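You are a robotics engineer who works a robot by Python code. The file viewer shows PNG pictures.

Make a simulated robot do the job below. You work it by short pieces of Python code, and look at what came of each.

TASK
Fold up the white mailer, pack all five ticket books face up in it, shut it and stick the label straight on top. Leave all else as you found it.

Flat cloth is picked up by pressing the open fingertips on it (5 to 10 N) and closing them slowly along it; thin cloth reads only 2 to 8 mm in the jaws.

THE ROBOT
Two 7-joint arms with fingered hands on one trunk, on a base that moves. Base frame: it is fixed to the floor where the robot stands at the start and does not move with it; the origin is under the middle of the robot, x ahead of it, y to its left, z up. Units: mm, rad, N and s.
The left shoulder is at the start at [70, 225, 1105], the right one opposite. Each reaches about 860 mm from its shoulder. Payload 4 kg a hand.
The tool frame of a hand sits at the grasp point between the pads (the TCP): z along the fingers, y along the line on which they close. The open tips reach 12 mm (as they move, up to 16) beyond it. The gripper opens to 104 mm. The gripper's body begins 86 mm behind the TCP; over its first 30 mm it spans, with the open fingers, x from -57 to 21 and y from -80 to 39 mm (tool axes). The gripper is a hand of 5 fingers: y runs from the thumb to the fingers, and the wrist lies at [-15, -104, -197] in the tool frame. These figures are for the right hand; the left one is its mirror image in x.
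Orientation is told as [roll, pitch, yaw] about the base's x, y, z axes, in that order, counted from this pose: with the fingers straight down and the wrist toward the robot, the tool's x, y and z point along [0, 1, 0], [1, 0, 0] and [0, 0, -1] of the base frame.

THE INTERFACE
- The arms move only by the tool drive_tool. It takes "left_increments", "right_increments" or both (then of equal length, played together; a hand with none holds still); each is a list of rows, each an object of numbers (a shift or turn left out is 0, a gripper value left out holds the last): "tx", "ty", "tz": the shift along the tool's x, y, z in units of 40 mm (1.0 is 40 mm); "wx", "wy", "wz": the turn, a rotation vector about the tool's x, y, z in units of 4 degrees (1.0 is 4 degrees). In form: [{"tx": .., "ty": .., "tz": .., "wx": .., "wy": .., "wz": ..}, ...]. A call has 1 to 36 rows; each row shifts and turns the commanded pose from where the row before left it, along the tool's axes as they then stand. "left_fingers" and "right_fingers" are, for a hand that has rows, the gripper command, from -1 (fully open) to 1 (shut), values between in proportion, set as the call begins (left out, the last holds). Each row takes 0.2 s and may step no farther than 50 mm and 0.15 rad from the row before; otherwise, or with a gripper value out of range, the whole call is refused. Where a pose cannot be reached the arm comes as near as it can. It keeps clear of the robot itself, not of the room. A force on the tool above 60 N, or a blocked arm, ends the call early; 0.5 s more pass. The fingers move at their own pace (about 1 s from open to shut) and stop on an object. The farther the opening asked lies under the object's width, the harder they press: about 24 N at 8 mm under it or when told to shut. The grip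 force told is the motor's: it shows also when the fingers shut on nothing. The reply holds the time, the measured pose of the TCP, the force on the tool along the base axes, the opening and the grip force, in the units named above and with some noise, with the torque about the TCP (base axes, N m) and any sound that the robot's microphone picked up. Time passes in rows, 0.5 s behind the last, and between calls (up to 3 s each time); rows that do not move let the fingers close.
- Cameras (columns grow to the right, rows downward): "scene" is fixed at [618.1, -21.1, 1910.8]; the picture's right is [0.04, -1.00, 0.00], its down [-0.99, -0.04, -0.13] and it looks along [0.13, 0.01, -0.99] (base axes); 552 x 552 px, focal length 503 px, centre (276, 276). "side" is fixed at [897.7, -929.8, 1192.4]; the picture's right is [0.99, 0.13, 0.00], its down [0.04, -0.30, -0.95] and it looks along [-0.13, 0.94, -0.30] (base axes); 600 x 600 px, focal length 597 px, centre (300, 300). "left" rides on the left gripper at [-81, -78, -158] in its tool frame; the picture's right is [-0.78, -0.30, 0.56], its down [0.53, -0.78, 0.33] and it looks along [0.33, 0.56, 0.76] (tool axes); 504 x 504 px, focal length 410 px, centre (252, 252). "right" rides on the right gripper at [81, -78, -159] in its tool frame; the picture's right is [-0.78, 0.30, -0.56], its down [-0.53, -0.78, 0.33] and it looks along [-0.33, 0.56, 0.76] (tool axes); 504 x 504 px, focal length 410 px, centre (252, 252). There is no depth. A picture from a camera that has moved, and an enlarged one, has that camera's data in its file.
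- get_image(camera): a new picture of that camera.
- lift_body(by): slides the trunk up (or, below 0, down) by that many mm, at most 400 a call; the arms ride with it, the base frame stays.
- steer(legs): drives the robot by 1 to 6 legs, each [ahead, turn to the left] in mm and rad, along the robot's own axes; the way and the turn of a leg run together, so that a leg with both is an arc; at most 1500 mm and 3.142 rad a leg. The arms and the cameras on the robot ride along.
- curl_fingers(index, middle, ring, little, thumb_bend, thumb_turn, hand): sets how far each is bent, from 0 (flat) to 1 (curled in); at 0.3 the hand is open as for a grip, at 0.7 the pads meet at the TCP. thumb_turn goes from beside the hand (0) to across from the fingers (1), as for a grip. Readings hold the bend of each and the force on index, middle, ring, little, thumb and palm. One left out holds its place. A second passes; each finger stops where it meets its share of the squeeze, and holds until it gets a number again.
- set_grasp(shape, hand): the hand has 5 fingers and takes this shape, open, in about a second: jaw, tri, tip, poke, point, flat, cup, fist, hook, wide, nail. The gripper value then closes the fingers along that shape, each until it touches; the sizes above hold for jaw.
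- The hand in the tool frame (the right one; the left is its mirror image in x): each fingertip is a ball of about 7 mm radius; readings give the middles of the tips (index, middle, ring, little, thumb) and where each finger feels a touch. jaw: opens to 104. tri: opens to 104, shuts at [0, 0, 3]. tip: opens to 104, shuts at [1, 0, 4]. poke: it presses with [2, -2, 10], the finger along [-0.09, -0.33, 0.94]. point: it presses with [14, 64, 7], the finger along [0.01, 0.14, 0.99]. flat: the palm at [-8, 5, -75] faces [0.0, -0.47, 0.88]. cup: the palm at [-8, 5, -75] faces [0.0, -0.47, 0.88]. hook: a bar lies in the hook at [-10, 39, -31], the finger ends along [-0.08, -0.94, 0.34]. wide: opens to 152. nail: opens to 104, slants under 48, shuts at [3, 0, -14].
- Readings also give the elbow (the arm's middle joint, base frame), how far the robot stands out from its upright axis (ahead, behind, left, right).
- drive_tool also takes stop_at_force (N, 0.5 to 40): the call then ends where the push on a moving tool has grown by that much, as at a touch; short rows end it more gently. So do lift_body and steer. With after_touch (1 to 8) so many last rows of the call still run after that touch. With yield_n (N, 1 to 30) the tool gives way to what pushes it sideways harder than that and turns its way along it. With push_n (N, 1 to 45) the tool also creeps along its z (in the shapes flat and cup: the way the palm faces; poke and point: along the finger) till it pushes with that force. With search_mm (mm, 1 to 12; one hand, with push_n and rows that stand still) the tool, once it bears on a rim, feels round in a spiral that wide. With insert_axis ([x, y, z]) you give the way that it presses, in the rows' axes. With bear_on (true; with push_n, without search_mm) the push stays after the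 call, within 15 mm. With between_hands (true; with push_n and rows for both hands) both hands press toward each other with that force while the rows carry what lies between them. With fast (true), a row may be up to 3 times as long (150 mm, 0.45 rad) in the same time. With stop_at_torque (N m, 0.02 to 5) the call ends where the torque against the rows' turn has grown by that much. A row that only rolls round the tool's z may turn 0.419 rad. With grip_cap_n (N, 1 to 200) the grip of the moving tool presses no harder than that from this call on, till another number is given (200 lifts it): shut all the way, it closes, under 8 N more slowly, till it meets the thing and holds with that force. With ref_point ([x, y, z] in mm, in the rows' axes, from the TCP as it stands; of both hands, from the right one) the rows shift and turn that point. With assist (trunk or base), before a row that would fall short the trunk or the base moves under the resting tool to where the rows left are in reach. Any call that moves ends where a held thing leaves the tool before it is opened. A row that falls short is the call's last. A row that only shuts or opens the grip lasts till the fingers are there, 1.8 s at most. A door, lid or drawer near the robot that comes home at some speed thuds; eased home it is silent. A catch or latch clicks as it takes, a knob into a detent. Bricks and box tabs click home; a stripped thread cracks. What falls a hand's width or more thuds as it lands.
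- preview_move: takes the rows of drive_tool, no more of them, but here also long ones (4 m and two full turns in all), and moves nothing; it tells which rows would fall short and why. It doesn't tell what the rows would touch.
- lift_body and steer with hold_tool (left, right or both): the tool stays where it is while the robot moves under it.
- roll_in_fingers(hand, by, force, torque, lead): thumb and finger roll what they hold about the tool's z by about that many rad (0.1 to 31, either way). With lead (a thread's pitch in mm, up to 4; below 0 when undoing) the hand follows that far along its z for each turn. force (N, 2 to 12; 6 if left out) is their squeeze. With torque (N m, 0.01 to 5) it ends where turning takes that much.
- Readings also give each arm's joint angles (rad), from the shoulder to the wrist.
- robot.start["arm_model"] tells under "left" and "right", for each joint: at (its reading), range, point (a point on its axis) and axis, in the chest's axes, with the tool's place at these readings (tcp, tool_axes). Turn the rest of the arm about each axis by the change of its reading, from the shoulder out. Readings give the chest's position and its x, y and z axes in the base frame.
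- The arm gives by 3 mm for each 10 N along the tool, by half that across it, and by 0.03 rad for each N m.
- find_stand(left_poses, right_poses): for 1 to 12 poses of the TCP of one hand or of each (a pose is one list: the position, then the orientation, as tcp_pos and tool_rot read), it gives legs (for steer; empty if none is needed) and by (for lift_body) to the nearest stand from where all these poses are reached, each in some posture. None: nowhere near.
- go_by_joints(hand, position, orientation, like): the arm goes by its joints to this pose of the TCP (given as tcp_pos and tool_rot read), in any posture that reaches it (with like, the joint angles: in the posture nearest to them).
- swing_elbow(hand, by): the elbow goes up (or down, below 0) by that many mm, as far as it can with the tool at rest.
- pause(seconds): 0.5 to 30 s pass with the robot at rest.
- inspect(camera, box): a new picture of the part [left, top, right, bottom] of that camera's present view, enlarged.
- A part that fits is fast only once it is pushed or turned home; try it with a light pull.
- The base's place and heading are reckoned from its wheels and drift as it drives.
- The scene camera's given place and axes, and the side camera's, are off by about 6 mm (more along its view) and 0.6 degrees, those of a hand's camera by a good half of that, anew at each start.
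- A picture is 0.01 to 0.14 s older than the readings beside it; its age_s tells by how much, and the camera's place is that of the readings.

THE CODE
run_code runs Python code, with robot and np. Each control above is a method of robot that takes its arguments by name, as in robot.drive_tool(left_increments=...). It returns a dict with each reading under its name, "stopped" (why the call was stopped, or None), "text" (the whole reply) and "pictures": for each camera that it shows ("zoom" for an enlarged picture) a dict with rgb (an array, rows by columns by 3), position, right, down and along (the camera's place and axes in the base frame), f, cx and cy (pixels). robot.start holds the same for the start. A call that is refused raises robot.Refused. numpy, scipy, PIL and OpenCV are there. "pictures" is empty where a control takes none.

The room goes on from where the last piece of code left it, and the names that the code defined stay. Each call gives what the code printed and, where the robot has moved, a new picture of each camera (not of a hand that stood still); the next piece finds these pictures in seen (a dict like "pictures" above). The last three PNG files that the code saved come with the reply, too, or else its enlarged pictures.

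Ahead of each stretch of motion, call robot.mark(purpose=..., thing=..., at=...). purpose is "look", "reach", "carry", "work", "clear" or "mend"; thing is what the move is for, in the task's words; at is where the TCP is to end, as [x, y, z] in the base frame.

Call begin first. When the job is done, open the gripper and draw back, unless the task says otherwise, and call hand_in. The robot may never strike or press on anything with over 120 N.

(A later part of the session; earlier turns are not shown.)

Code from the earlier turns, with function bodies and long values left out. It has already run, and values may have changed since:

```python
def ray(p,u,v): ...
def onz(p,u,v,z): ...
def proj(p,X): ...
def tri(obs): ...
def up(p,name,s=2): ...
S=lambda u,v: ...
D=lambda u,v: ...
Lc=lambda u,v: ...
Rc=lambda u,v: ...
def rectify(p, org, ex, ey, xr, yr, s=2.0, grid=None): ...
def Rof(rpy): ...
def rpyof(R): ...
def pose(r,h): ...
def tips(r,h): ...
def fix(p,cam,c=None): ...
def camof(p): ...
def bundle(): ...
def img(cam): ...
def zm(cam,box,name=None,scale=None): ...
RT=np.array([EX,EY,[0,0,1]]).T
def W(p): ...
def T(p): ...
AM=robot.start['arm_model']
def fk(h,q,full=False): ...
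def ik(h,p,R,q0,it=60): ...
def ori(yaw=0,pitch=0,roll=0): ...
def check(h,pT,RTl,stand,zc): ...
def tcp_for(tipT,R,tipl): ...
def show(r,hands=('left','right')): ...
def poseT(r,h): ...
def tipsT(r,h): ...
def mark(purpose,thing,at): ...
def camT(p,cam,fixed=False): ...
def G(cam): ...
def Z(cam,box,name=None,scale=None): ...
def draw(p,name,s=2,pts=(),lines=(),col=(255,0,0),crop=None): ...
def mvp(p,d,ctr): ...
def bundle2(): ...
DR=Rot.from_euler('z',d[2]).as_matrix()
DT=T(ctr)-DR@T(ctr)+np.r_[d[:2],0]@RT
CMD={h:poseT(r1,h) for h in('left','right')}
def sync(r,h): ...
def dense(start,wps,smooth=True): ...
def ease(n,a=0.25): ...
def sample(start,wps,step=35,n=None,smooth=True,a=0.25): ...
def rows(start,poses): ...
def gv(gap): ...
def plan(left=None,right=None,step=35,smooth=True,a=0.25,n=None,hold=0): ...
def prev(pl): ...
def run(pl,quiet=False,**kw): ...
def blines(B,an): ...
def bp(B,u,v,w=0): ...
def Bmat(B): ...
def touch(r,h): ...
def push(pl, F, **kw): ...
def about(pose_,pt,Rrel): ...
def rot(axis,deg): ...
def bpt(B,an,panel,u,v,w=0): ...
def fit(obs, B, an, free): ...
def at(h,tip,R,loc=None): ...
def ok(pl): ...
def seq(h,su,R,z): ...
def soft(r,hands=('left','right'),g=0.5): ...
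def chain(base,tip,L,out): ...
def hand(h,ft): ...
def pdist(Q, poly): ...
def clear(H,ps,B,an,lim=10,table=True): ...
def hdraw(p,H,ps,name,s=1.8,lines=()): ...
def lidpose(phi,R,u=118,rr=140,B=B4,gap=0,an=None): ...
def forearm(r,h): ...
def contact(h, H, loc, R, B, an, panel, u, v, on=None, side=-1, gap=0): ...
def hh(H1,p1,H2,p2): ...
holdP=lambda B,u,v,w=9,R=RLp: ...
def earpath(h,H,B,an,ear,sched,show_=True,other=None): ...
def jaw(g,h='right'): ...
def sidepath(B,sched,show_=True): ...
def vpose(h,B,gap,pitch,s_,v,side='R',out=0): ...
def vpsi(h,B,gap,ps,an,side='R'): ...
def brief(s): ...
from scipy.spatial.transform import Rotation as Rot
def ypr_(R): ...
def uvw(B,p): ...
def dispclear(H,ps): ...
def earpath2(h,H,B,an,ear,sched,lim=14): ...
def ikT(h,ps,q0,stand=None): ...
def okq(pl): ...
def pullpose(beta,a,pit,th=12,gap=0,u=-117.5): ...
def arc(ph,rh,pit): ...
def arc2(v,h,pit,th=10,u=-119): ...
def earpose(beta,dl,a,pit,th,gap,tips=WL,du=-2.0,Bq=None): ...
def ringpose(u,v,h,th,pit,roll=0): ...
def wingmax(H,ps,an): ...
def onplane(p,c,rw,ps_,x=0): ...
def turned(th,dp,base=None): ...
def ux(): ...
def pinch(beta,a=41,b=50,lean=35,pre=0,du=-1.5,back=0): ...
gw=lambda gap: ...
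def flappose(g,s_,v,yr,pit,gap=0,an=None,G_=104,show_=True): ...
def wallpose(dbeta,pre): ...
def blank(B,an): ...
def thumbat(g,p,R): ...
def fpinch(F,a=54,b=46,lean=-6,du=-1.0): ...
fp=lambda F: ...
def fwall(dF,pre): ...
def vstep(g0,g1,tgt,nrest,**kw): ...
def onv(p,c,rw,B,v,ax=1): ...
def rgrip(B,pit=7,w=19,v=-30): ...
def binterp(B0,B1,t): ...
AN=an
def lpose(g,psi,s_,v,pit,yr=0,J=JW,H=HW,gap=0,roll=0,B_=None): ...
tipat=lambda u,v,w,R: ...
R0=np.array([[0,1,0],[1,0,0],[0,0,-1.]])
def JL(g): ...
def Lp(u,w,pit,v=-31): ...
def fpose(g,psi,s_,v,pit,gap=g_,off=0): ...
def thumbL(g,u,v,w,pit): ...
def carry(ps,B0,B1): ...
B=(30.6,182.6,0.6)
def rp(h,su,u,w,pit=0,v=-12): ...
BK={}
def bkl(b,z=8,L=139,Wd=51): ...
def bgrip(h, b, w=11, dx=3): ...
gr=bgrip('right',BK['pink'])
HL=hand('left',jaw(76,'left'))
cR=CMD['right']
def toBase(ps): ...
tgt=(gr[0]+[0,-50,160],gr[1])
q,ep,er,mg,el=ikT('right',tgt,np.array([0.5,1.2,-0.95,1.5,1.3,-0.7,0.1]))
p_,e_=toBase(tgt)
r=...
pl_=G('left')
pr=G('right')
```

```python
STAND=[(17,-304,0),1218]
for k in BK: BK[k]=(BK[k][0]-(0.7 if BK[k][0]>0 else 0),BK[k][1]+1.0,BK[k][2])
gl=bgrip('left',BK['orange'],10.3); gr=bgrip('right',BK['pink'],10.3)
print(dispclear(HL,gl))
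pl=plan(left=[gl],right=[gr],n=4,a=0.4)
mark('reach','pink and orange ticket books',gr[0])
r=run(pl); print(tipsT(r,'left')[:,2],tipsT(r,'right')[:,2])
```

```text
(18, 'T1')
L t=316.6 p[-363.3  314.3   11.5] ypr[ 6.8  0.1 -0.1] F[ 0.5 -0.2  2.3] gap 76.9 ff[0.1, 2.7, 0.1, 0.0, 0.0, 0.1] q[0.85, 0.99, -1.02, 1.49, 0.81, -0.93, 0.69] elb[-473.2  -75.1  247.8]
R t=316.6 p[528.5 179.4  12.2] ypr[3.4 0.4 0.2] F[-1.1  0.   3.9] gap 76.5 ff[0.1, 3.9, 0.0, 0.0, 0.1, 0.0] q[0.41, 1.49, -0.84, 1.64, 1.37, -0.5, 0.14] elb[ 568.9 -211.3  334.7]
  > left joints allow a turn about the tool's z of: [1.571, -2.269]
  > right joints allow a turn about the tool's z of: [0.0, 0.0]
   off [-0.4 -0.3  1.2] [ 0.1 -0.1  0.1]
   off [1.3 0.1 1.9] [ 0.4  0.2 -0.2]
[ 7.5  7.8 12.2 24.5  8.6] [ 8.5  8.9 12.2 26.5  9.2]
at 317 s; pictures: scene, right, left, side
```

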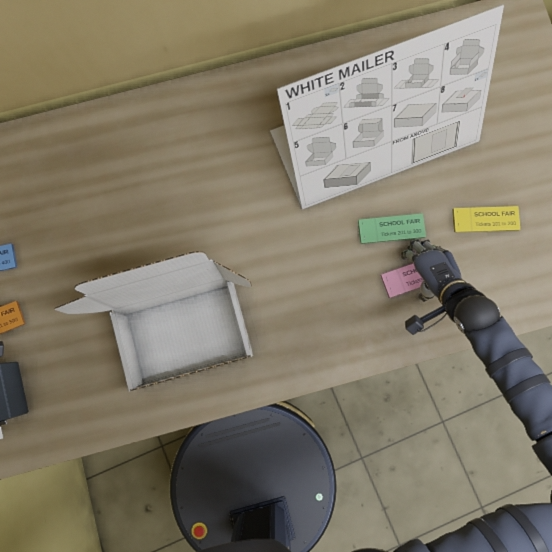

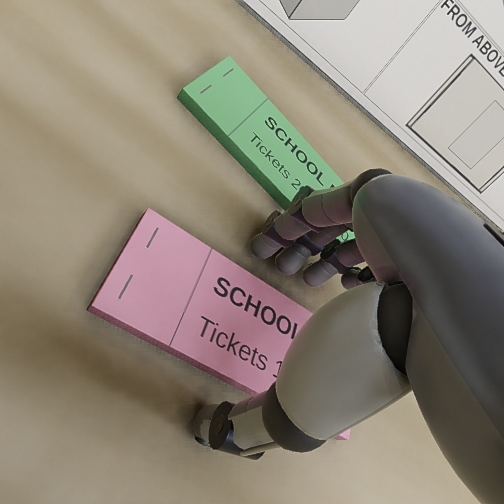

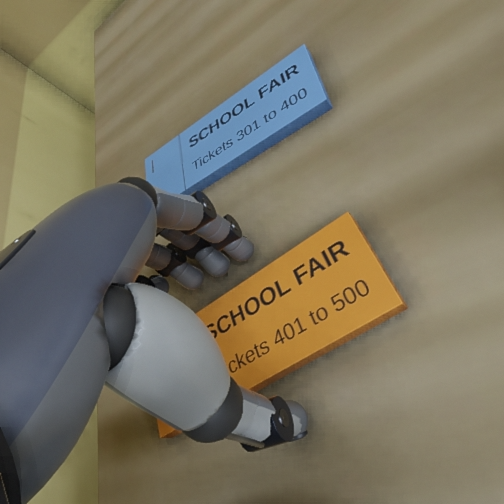

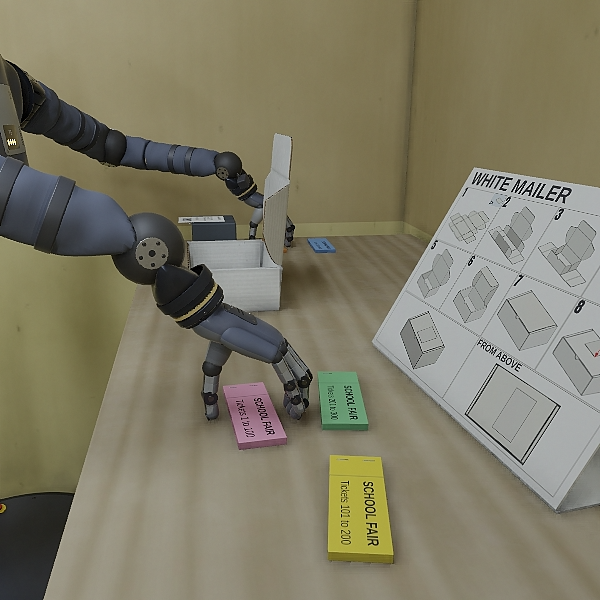

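```python
pl=plan(left=[(gl[0]+[0,0,0.8],gl[1])],right=[(gr[0]+[0,0,1.2],gr[1])],n=1,a=0,hold=2)
r=run(pl,left_fingers=1,right_fingers=1,grip_cap_n=10); touch(r,'left'); touch(r,'right'); print(r['left_gripper_force'],r['right_gripper_force'])
```

```text
L t=317.7 p[-363.5  315.8   11.9] ypr[ 6.8  0.1 -0.1] F[-0.9  0.5  3.4] gap 54.5 ff[1.6, 0.5, 0.0, 0.1, 0.9, 0.0] q[0.86, 0.98, -1.02, 1.49, 0.81, -0.93, 0.69] elb[-473.2  -75.1  247.8]
R t=317.7 p[528.4 179.1  12.7] ypr[3.3 0.2 0.2] F[ 0.4 -0.5  2.4] gap 55.7 ff[1.4, 0.1, 0.1, 0.0, 1.3, 0.0] q[0.41, 1.49, -0.84, 1.64, 1.37, -0.51, 0.15] elb[ 568.9 -211.3  334.7]
  > left joints allow a turn about the tool's z of: [1.571, -2.269]
  > right joints allow a turn about the tool's z of: [0.0, 0.0]
   off [-0.6  1.2  0.8] [ 0.1 -0.1  0.1]
   off [ 1.2 -0.2  1.2] [ 0.2  0.2 -0.3]
  touch [[-4.1, -0.1, 7.1], [-4.1, -2.1, 7.6], None, None, [-4.1, -3.4, 9.2]] tips [[-6.0, 32.7, 4.1], [10.5, 35.5, 3.9], [27.0, 31.1, 0.1], [42.2, 42.8, -11.7], [0.0, -36.0, 3.3]]
  touch [[3.5, 2.5, 8.8], None, None, None, [4.0, -3.6, 10.2]] tips [[6.4, 35.3, 3.9], [-11.3, 33.7, 4.4], [-28.1, 32.1, -0.4], [-43.2, 28.7, -12.0], [-0.1, -36.2, 2.7]]
0.1 0.0
at 318 s; pictures: scene, right, left, side
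```

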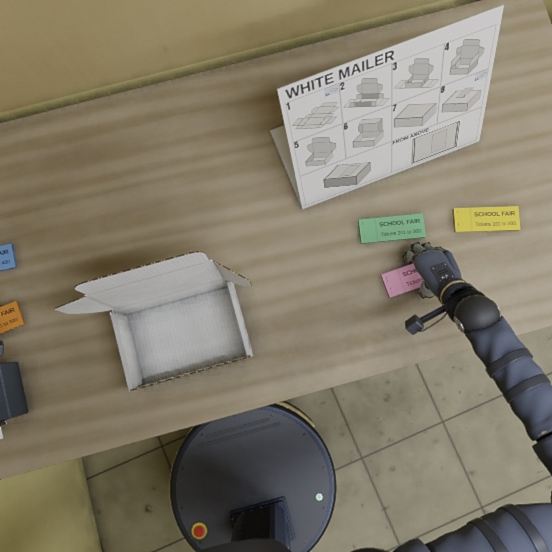

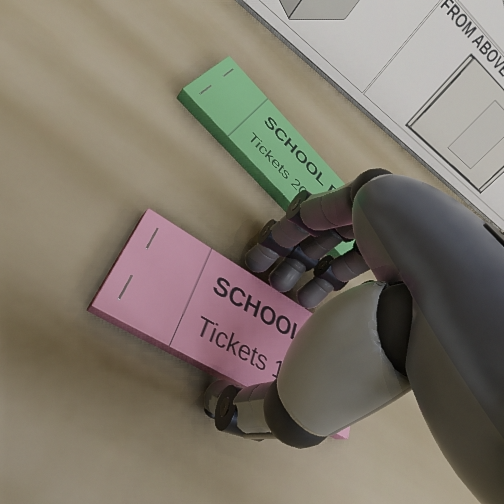

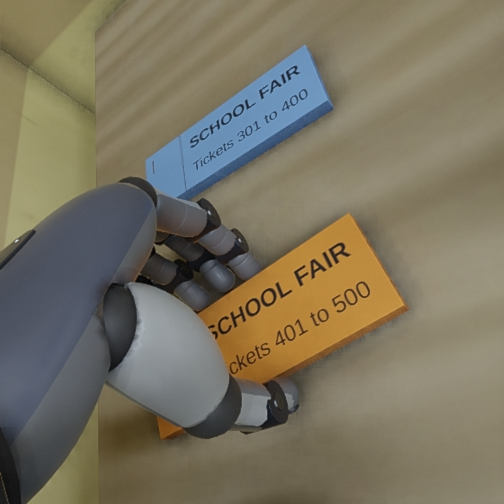

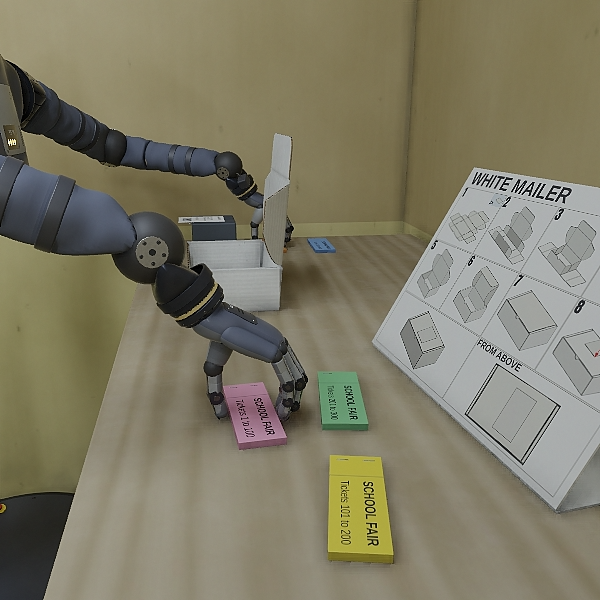

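```python
pl={'left':[CMD['left']],'right':[CMD['right']]}
r=run(pl,left_fingers=1,right_fingers=1,grip_cap_n=10); touch(r,'left'); touch(r,'right'); print(r['left_gripper_force'],r['right_gripper_force'])
```

```text
L t=318.5 p[-363.4  316.    11.9] ypr[ 6.8  0.1 -0.2] F[0.5 0.3 2.3] gap 48.2 ff[5.0, 1.1, 0.7, 0.1, 4.4, 0.1] q[0.86, 0.98, -1.02, 1.49, 0.81, -0.93, 0.69] elb[-473.2  -75.1  247.8]
R t=318.5 p[528.3 179.4  11.9] ypr[3.3 0.1 0.2] F[-0.1  0.3  3.8] gap 47.1 ff[4.4, 0.5, 0.1, 0.0, 2.5, 0.1] q[0.41, 1.49, -0.83, 1.64, 1.37, -0.51, 0.15] elb[ 568.9 -211.3  334.7]
  > left joints allow a turn about the tool's z of: [1.571, -2.269]
  > right joints allow a turn about the tool's z of: [0.0, 0.0]
   off [-0.5  1.4  0.8] [ 0.1 -0.2  0.1]
   off [1.1 0.1 0.4] [ 0.1  0.2 -0.3]
  touch [[-1.7, -0.5, 3.6], [-0.1, -5.8, 0.2], [0.5, -5.8, 4.1], None, [0.6, 6.1, 0.1]] tips [[-6.9, 28.5, 4.3], [11.0, 29.5, 4.0], [27.7, 29.1, -0.4], [43.6, 43.2, -12.6], [0.4, -34.6, 3.1]]
  touch [[2.0, -0.3, 6.3], [-0.4, -5.9, -0.8], None, None, [0.6, 6.4, 1.2]] tips [[5.8, 29.7, 4.2], [-10.4, 29.9, 4.3], [-28.4, 29.6, 0.3], [-43.0, 21.2, -11.3], [-0.1, -35.4, 2.8]]
10.3 9.7
at 318 s; pictures: scene, right, left, side
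```

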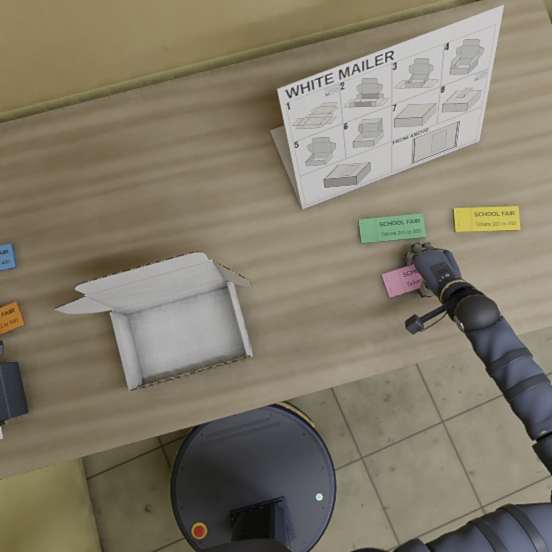

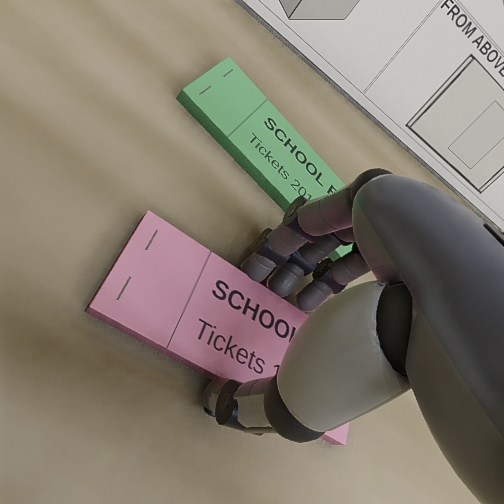

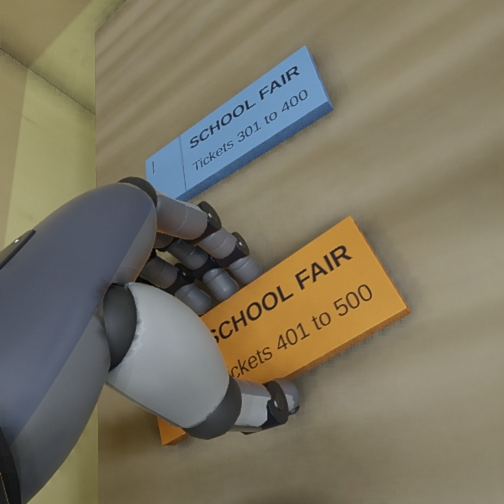

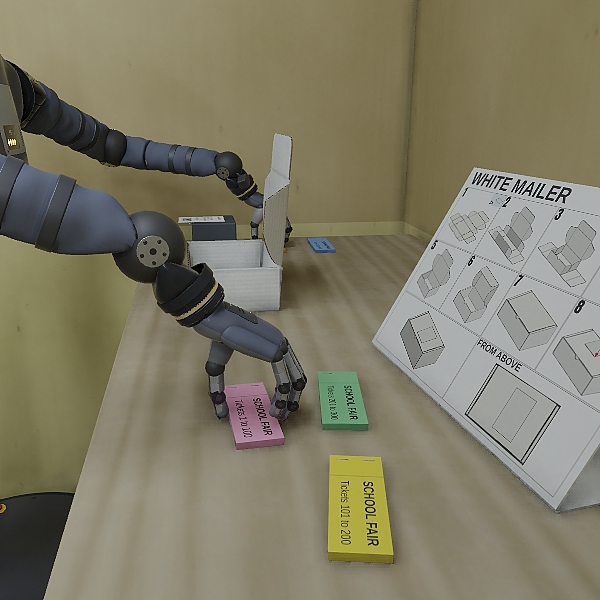

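```python
cL=CMD['left']; cR=CMD['right']
pl=plan(left=[(cL[0]+[0,0,12],cL[1]),(cL[0]+[8,0,45],ori(5.5,0))],right=[(cR[0]+[0,0,12],cR[1]),(cR[0]+[-14,-2,45],ori(3,0))],n=4,a=0.3)
mark('carry','pink ticket book',bp(B,0,6,14))
if ok(pl):
    r=run(pl,grip_cap_n=15); touch(r,'left'); touch(r,'right')
    def inhand(h,r,k=0):
        p,R=poseT(r,h); su=1 if h=='right' else -1
        return [p+R@np.array([-su*3+a*69.7,-2.8+b_*25.7,4.0]) for a,b_ in[(-1,-1),(1,-1),(1,1),(-1,1),(-1,-1)]]
    pl_=G('left'); draw(pl_,'a.png',1.5,lines=[inhand('left',r)]); pr=G('right'); draw(pr,'b.png',1.5,lines=[inhand('right',r)])
```

```text
4 rows ok
L t=319.9 p[-356.1  315.8   56. ] ypr[ 5.4 -0.2  0.1] F[ 0.5  0.9 -1. ] gap 45.3 ff[8.5, 4.4, 1.0, 0.0, 13.6, 0.0] q[0.92, 1.01, -0.99, 1.56, 0.87, -1.03, 0.65] elb[-476.   -72.8  261.8]
R t=319.9 p[514.5 178.1  54.8] ypr[ 2.9  0.1 -0.1] F[ 0.5  0.6 -0.3] gap 45.1 ff[8.6, 4.6, 1.0, 0.1, 14.0, 0.0] q[0.44, 1.56, -0.8, 1.75, 1.34, -0.59, 0.24] elb[ 572.1 -220.8  359. ]
  > left joints allow a turn about the tool's z of: [1.745, -2.443]
  > right joints allow a turn about the tool's z of: [2.793, 0.0]
   off [-1.2  1.2 -0.1] [-0.2  0.  -0.1]
   off [ 1.3  0.8 -1.7] [ 0.1 -0.1 -0.1]
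  touch [[0.4, -4.4, -0.1], [0.3, -4.2, -0.4], [-1.1, -2.1, 7.3], None, [-0.1, 5.3, 0.4]] tips [[-6.9, 28.5, 4.3], [11.3, 28.5, 4.2], [28.2, 25.9, -1.2], [42.5, 40.9, -11.7], [-0.3, -33.3, 3.0]]
  touch [[0.2, -4.4, 0.1], [-0.8, -4.4, -0.5], [-0.2, -3.8, 5.4], None, [0.0, 5.4, 0.4]] tips [[5.8, 29.7, 4.2], [-10.4, 29.9, 4.3], [-28.1, 27.8, -1.0], [-42.2, 24.8, -12.1], [-0.2, -32.1, 3.2]]
at 320 s; pictures: scene, right, left, side, a.png, b.png
```

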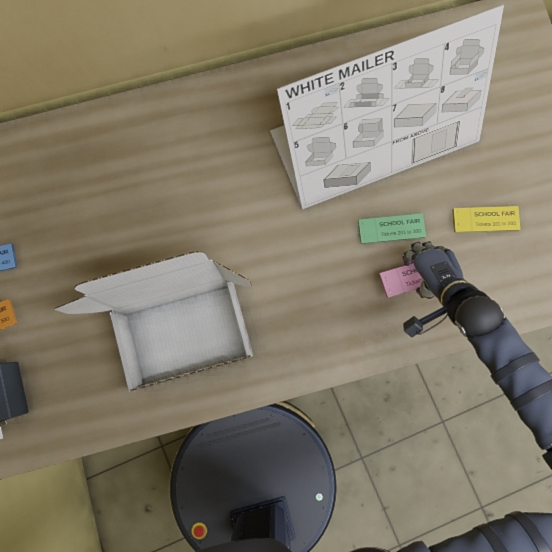

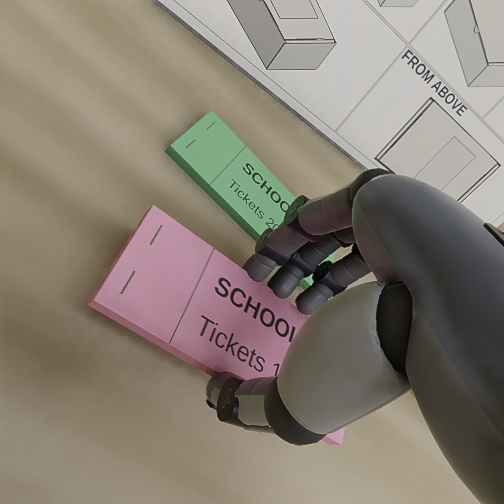

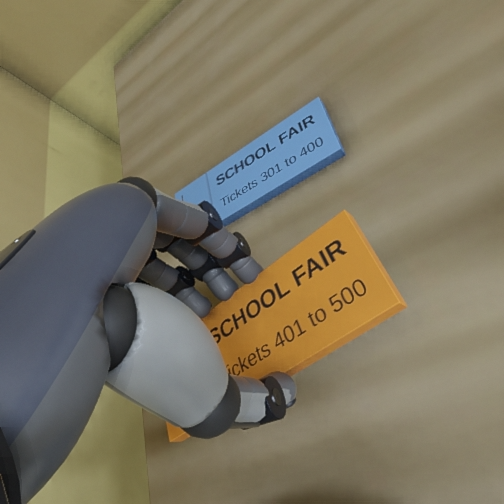

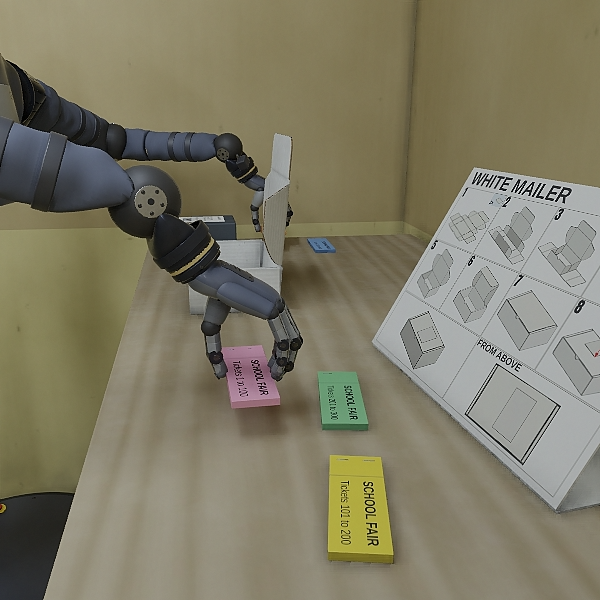

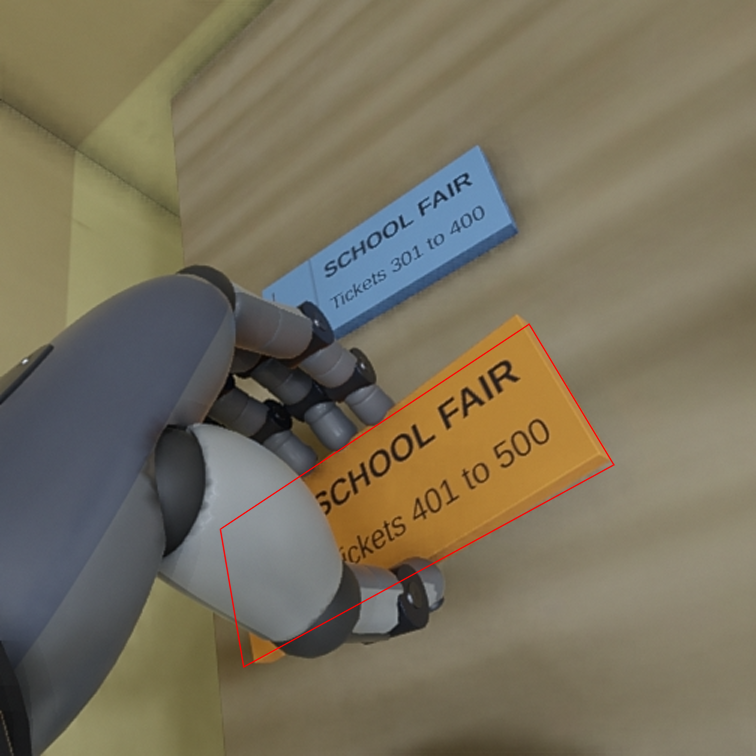

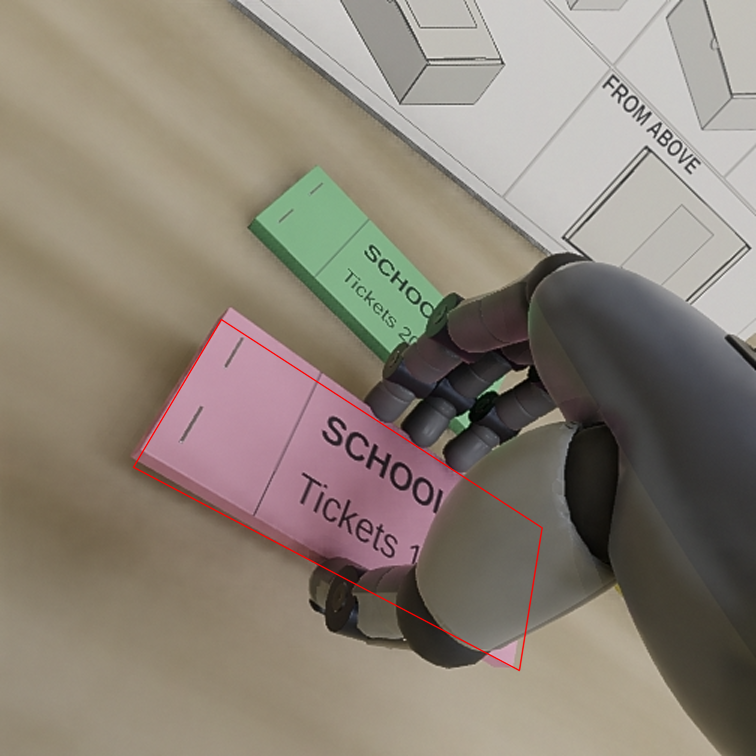

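```python
ps_=G('scene'); c=proj(ps_,bp(B,0,0,30))[0].astype(int); z3=Z('scene',[c[0]-110,c[1]-110,c[0]+110,c[1]+110]); draw(z3,'b.png',1.8,lines=blines(B,AN))
def bookH(h):
    J=jaw(47,h); P,rad,nm=hand(h,J); su=1 if h=='right' else -1
    Q=np.array([[-su*3+a,-1+b_,8] for a in np.linspace(-66,66,12) for b_ in(-22,0,22)]); return np.vstack([P,Q]),np.r_[rad,np.full(len(Q),4.5)],nm+['book']*len(Q)
HBk={h:bookH(h) for h in('left','right')}
def place(h,k,dw=0,v=6):
    su=1 if h=='right' else -1
    return (bp(B,-su*3,v+1,11.5+3+8*k+dw),ori(B[2],0))
def inpath(h,k):
    su=1 if h=='right' else -1; R=ori(B[2],0)
    return [(bp(B,su*215,-45,122),R),(bp(B,su*95,-40,120),R),(bp(B,su*10,-12,108),R),(place(h,0,62)[0],R),place(h,k,0)]
def chk(pl,Hs):
    for i in range(len(next(iter(pl.values())))):
        o=[]
        for h,ps in pl.items():
            o.append((h[0],ps[i][0].round().tolist(),[c[:3] for c in clear(Hs[h],ps[i],B,AN,16) if c[1][0]!='e'][:2],dispclear(Hs[h],ps[i])[0] if h=='left' else ''))
        if len(pl)==2: o.append(hh(Hs['left'],pl['left'][i],Hs['right'],pl['right'][i])[0])
        print(*o)
cL=CMD['left']; cR=CMD['right']
stageL=(np.array([-285,190,135.]),ori(1,0))
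pl=plan(left=[(np.array([-325,305,118.]),ori(3,0)),stageL],right=[(np.array([430,160,100.]),ori(2,0))]+inpath('right',0),step=42,a=0.25)
chk(pl,HBk); ok(pl)
```

```text
('l', [-353.0, 315.0, 62.0], [], 27) ('r', [501.0, 174.0, 65.0], [], '') 628
('l', [-349.0, 314.0, 71.0], [], 30) ('r', [480.0, 169.0, 78.0], [], '') 605
('l', [-344.0, 313.0, 84.0], [], 32) ('r', [450.0, 163.0, 94.0], [], '') 572
('l', [-338.0, 311.0, 97.0], [], 34) ('r', [413.0, 157.0, 104.0], [], '') 531
('l', [-333.0, 309.0, 108.0], [], 36) ('r', [374.0, 151.0, 111.0], [], '') 489
('l', [-327.0, 306.0, 116.0], [], 39) ('r', [333.0, 146.0, 116.0], [], '') 447
('l', [-322.0, 303.0, 120.0], [], 40) ('r', [292.0, 142.0, 120.0], [], '') 403
('l', [-318.0, 298.0, 123.0], [], 39) ('r', [251.0, 140.0, 122.0], [], '') 359
('l', [-313.0, 290.0, 126.0], [], 36) ('r', [211.0, 140.0, 122.0], [], '') 315
('l', [-308.0, 280.0, 128.0], [], 31) ('r', [170.0, 141.0, 121.0], [], '') 269
('l', [-304.0, 268.0, 130.0], [], 24) ('r', [130.0, 143.0, 120.0], [], '') 223
('l', [-300.0, 254.0, 132.0], [], 20) ('r', [87.0, 151.0, 117.0], [], '') 172
('l', [-295.0, 239.0, 133.0], [], 21) ('r', [48.0, 166.0, 111.0], [], '') 122
('l', [-292.0, 223.0, 134.0], [], 22) ('r', [29.0, 187.0, 87.0], [], '') 93
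('l', [-288.0, 208.0, 135.0], [], 22) ('r', [28.0, 190.0, 56.0], [], '') 99
('l', [-286.0, 197.0, 135.0], [], 22) ('r', [28.0, 190.0, 31.0], [(15.0, 'B', 'M1'), (15.2, 'bot', 'book')], '') 110
('l', [-285.0, 190.0, 135.0], [], 22) ('r', [28.0, 190.0, 15.0], [(-1.0, 'bot', 'book'), (2.0, 'table', 'book')], '') 120
17 rows ok
at 320 s; pictures: scene, side, b.png
```

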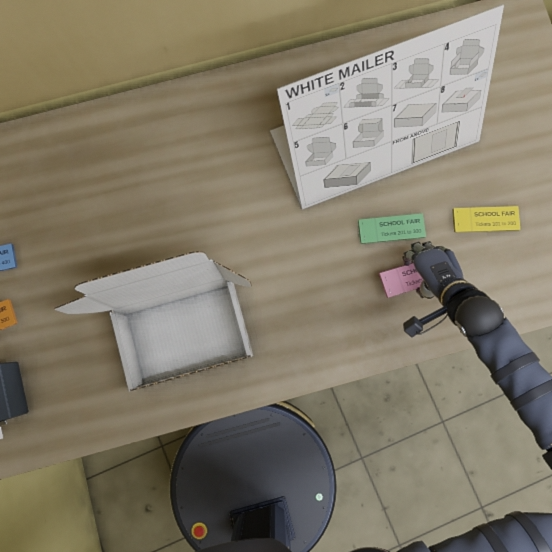

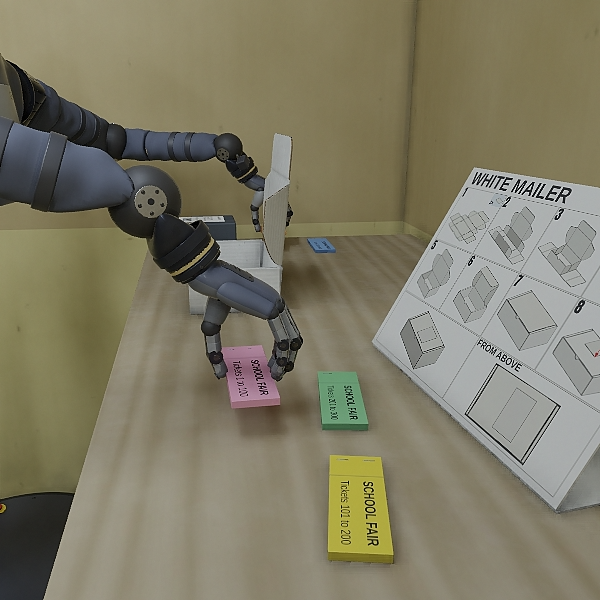

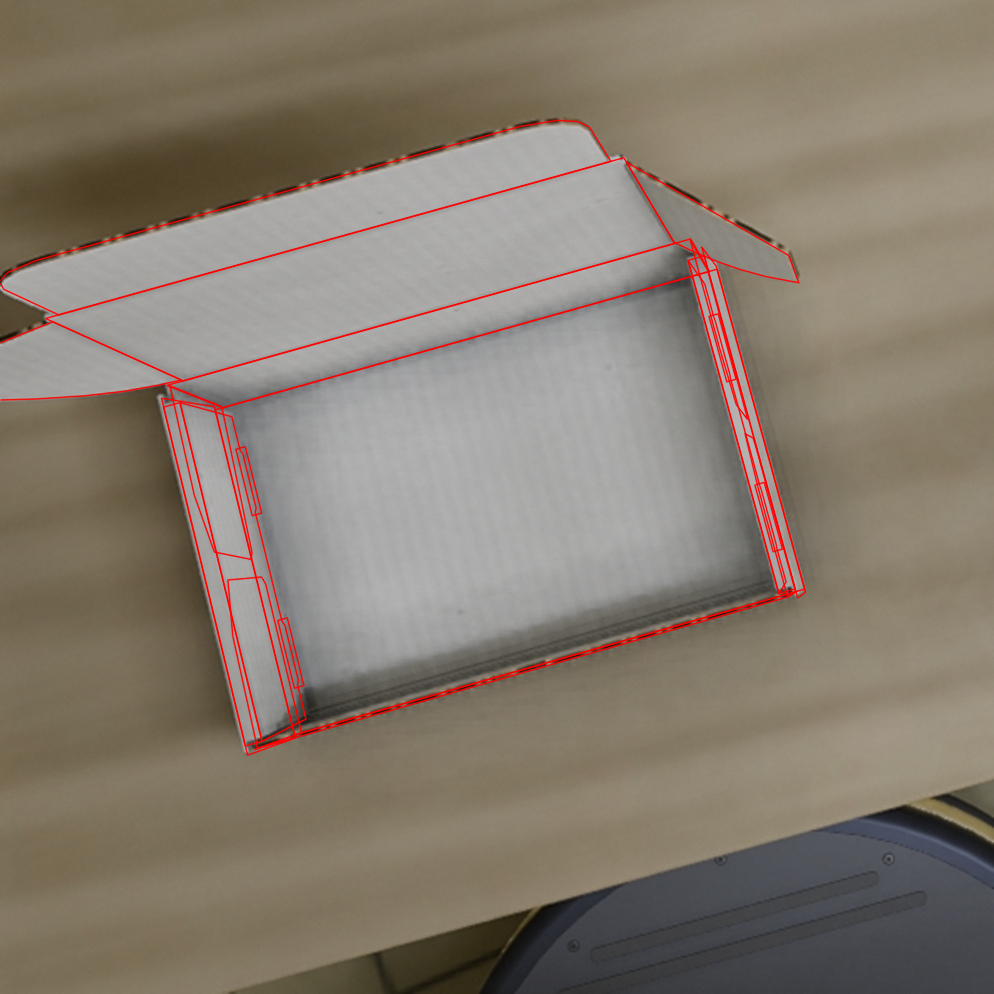

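```python
def soften(pl,h):
    # split the last descent so that the book lands slowly
    e_=pl[h][-1]; pl[h][-1]=(e_[0]+[0,0,4],e_[1]); pl[h].append(e_)
    for k in pl:
        if k!=h: pl[k].append(pl[k][-1])
    return pl
pl=soften(pl,'right')
mark('carry','pink ticket book',pl['right'][-1][0])
r=run(pl); touch(r,'right')
```

```text
L t=324.4 p[-285.7  191.9  137.3] ypr[ 0.9 -0.2 -0.1] F[-0.5  0.2 -0.2] gap 44.8 ff[8.6, 5.0, 0.9, 0.0, 14.3, 0.1] q[0.92, 1.25, -0.95, 2.16, 0.91, -1.26, 0.92] elb[-514.  -130.1  304. ]
R t=324.4 p[ 29.6 191.1  15.7] ypr[ 0.6  0.3 -0.2] F[ 0.5 -1.   4.1] gap 44.4 ff[8.5, 5.0, 3.6, 0.1, 14.9, 0.0] q[0.8, 0.35, -1.21, 1.89, 0.26, -1.61, 1.22] elb[339.8  -6.5 151.5]
  > left joints allow a turn about the tool's z of: [3.665, -2.094]
  > right joints allow a turn about the tool's z of: [1.745, -4.014]
   off [-0.7  1.9  2.3] [-0.2 -0.1 -0.1]
   off [2.1 1.5 1.2] [ 0.3 -0.2 -0. ]
  touch [[0.6, -4.1, -0.3], [-0.2, -4.5, -0.1], [1.3, -4.6, 1.6], None, [0.3, 4.4, 0.0]] tips [[5.8, 29.7, 4.2], [-10.7, 28.6, 3.7], [-28.3, 28.2, 0.7], [-42.2, 24.8, -12.1], [-0.2, -32.1, 3.2]]
at 324 s; pictures: scene, right, left, side
```

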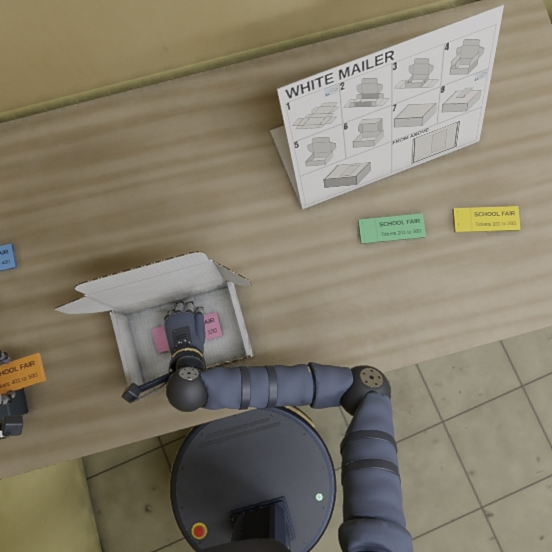

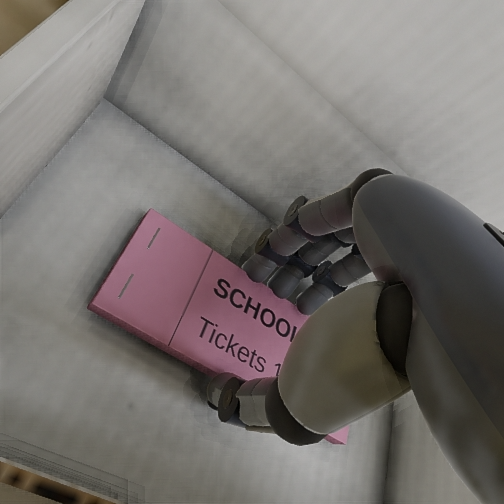

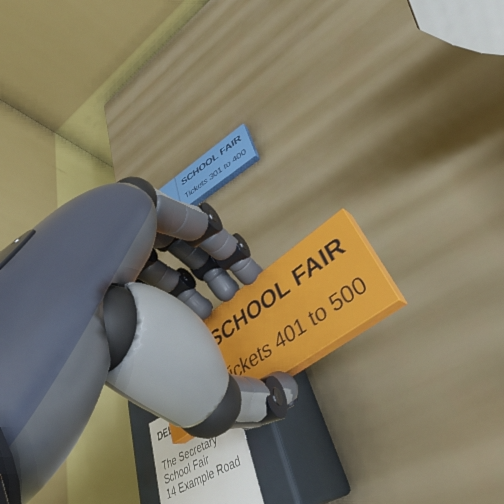

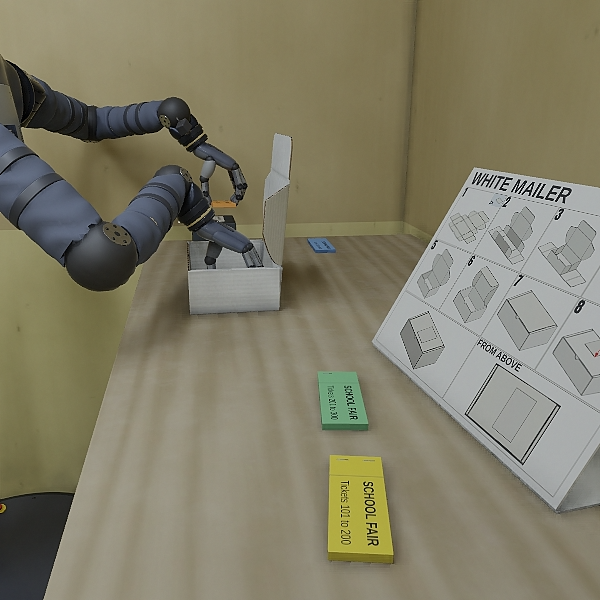

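```python
HO={h:hand(h,jaw(72,h)) for h in('left','right')}
def outpath(h):
    su=1 if h=='right' else -1; R=ori(B[2],0)
    return [(place(h,0,62)[0],R),(bp(B,su*15,-12,108),R),(bp(B,su*95,-40,118),R),(bp(B,su*215,-42,118),R)]
def pad(pl):
    n=max(len(v) for v in pl.values())
    for h in pl: pl[h]=pl[h]+[pl[h][-1]]*(n-len(pl[h]))
    return pl
def land(rows_,d=4): e_=rows_[-1]; return rows_[:-1]+[(e_[0]+[0,0,d],e_[1]),e_]
cL=CMD['left']; cR=CMD['right']
gr=bgrip('right',BK['green'],11.2)
c1=(cR[0]+[0,0,1],cR[1])
Rr=[c1,c1]+land(sample(c1,outpath('right')+[(np.array([440,235,95.]),ori(-6,0)),(gr[0]+[-3,-3,42],gr[1]),gr],step=46,a=0.2))
Ll=[cL]*7+land(sample(cL,inpath('left',1),step=42,a=0.25))
pl=pad({'left':Ll,'right':Rr}); chk(pl,{'left':HBk['left'],'right':HO['right']}); ok(pl)
```

```text
('l', [-285.0, 190.0, 135.0], [], 22) ('r', [28.0, 190.0, 16.0], [(1.8, 'bot', 'T3'), (4.8, 'table', 'T3')], '') 119
('l', [-285.0, 190.0, 135.0], [], 22) ('r', [28.0, 190.0, 16.0], [(1.8, 'bot', 'T3'), (4.8, 'table', 'T3')], '') 119
('l', [-285.0, 190.0, 135.0], [], 22) ('r', [28.0, 190.0, 33.0], [(9.6, 'B', 'M1'), (11.5, 'lid', 'M1')], '') 108
('l', [-285.0, 190.0, 135.0], [], 22) ('r', [28.0, 190.0, 61.0], [(12.1, 'lid', 'M1'), (13.0, 'B', 'M2')], '') 92
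('l', [-285.0, 190.0, 135.0], [], 22) ('r', [34.0, 182.0, 96.0], [], '') 84
('l', [-285.0, 190.0, 135.0], [], 22) ('r', [62.0, 162.0, 112.0], [], '') 110
('l', [-285.0, 190.0, 135.0], [], 22) ('r', [103.0, 147.0, 117.0], [], '') 153
('l', [-273.0, 179.0, 133.0], [], 20) ('r', [144.0, 143.0, 118.0], [], '') 180
('l', [-250.0, 161.0, 129.0], [], 19) ('r', [186.0, 143.0, 118.0], [], '') 197
('l', [-217.0, 143.0, 124.0], [], 42) ('r', [227.0, 143.0, 118.0], [], '') 205
('l', [-183.0, 135.0, 122.0], [], 74) ('r', [267.0, 145.0, 118.0], [], '') 210
('l', [-147.0, 136.0, 121.0], [], 110) ('r', [306.0, 155.0, 116.0], [], '') 211
('l', [-109.0, 138.0, 121.0], [], 148) ('r', [345.0, 174.0, 112.0], [], '') 212
('l', [-71.0, 141.0, 120.0], [], 185) ('r', [382.0, 196.0, 107.0], [], '') 214
('l', [-33.0, 148.0, 118.0], [], 224) ('r', [417.0, 220.0, 100.0], [], '') 214
('l', [5.0, 161.0, 113.0], [], 262) ('r', [450.0, 242.0, 92.0], [], '') 211
('l', [27.0, 178.0, 100.0], [], 283) ('r', [485.0, 270.0, 76.0], [], '') 227
('l', [34.0, 190.0, 65.0], [], 290) ('r', [504.0, 288.0, 54.0], [], '') 239
('l', [34.0, 190.0, 39.0], [(15.7, 'B', 'M1')], 290) ('r', [507.0, 290.0, 29.0], [], '') 243
('l', [34.0, 190.0, 26.0], [(11.0, 'bot', 'book'), (14.0, 'table', 'book')], 290) ('r', [507.0, 291.0, 15.0], [(4.5, 'table', 'T3')], '') 244
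('l', [34.0, 190.0, 22.0], [(7.0, 'bot', 'book'), (10.0, 'table', 'book')], 290) ('r', [507.0, 291.0, 11.0], [(0.5, 'table', 'T3')], '') 244
21 rows ok
at 324 s; pictures: scene, side
```

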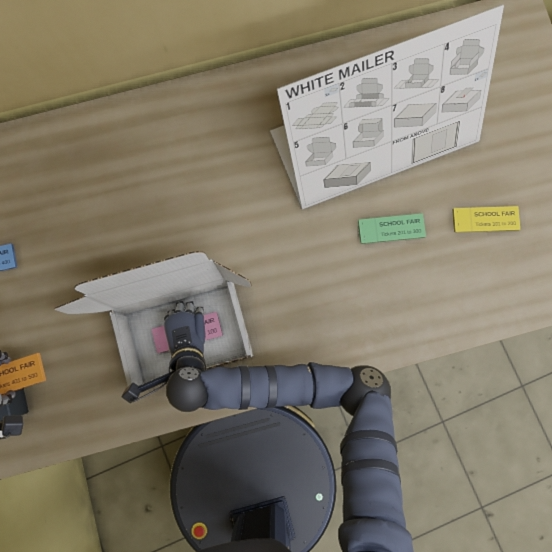

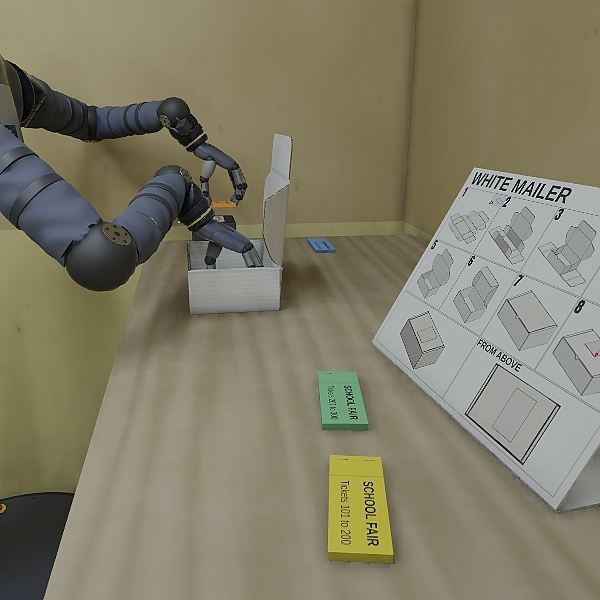

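```python
mark('carry','orange ticket book (right hand goes on to the green one)',pl['left'][-1][0])
r=run(pl,right_fingers=gv(72)); touch(r,'left'); print(tipsT(r,'right')[:,2])
pr=G('right'); draw(pr,'b.png',1.5,lines=bkl(BK['green'])+bkl(BK['yellow']))
```

```text
L t=330.8 p[ 33.4 191.7  26.2] ypr[ 0.4  0.4 -0.2] F[-0.3 -0.6  5.8] gap 44.3 ff[7.3, 4.9, 2.5, 0.0, 14.0, 0.0] q[0.95, 0.29, -1.35, 1.84, 0.35, -1.63, 1.38] elb[-280.5   32.6  182.4]
R t=330.8 p[509.9 291.8  11.7] ypr[-9.3  0.1  0.1] F[0.2 0.4 4.3] gap 73.5 ff[0.0, 3.5, 0.0, 0.1, 0.1, 0.0] q[0.65, 1.08, -0.72, 1.36, 0.97, -0.87, 0.37] elb[ 527.9 -124.3  243.9]
  > left joints allow a turn about the tool's z of: [4.014, -1.745]
  > right joints allow a turn about the tool's z of: [2.094, -1.222]
   off [-0.2  2.1  3.7] [ 0.4 -0.2 -0.2]
   off [2.5 1.  0.5] [0.1 0.  0.2]
  touch [[-0.2, -3.5, 3.9], [0.7, -5.0, 3.1], [2.4, -0.9, 6.9], None, [0.1, 5.6, 1.6]] tips [[-6.1, 27.2, 3.1], [10.4, 27.4, 2.9], [27.5, 23.0, 0.4], [42.5, 40.9, -11.7], [-0.8, -34.5, 2.5]]
[ 7.7  7.9 11.6 24.1  9. ]
at 331 s; pictures: scene, right, left, side, b.png
```

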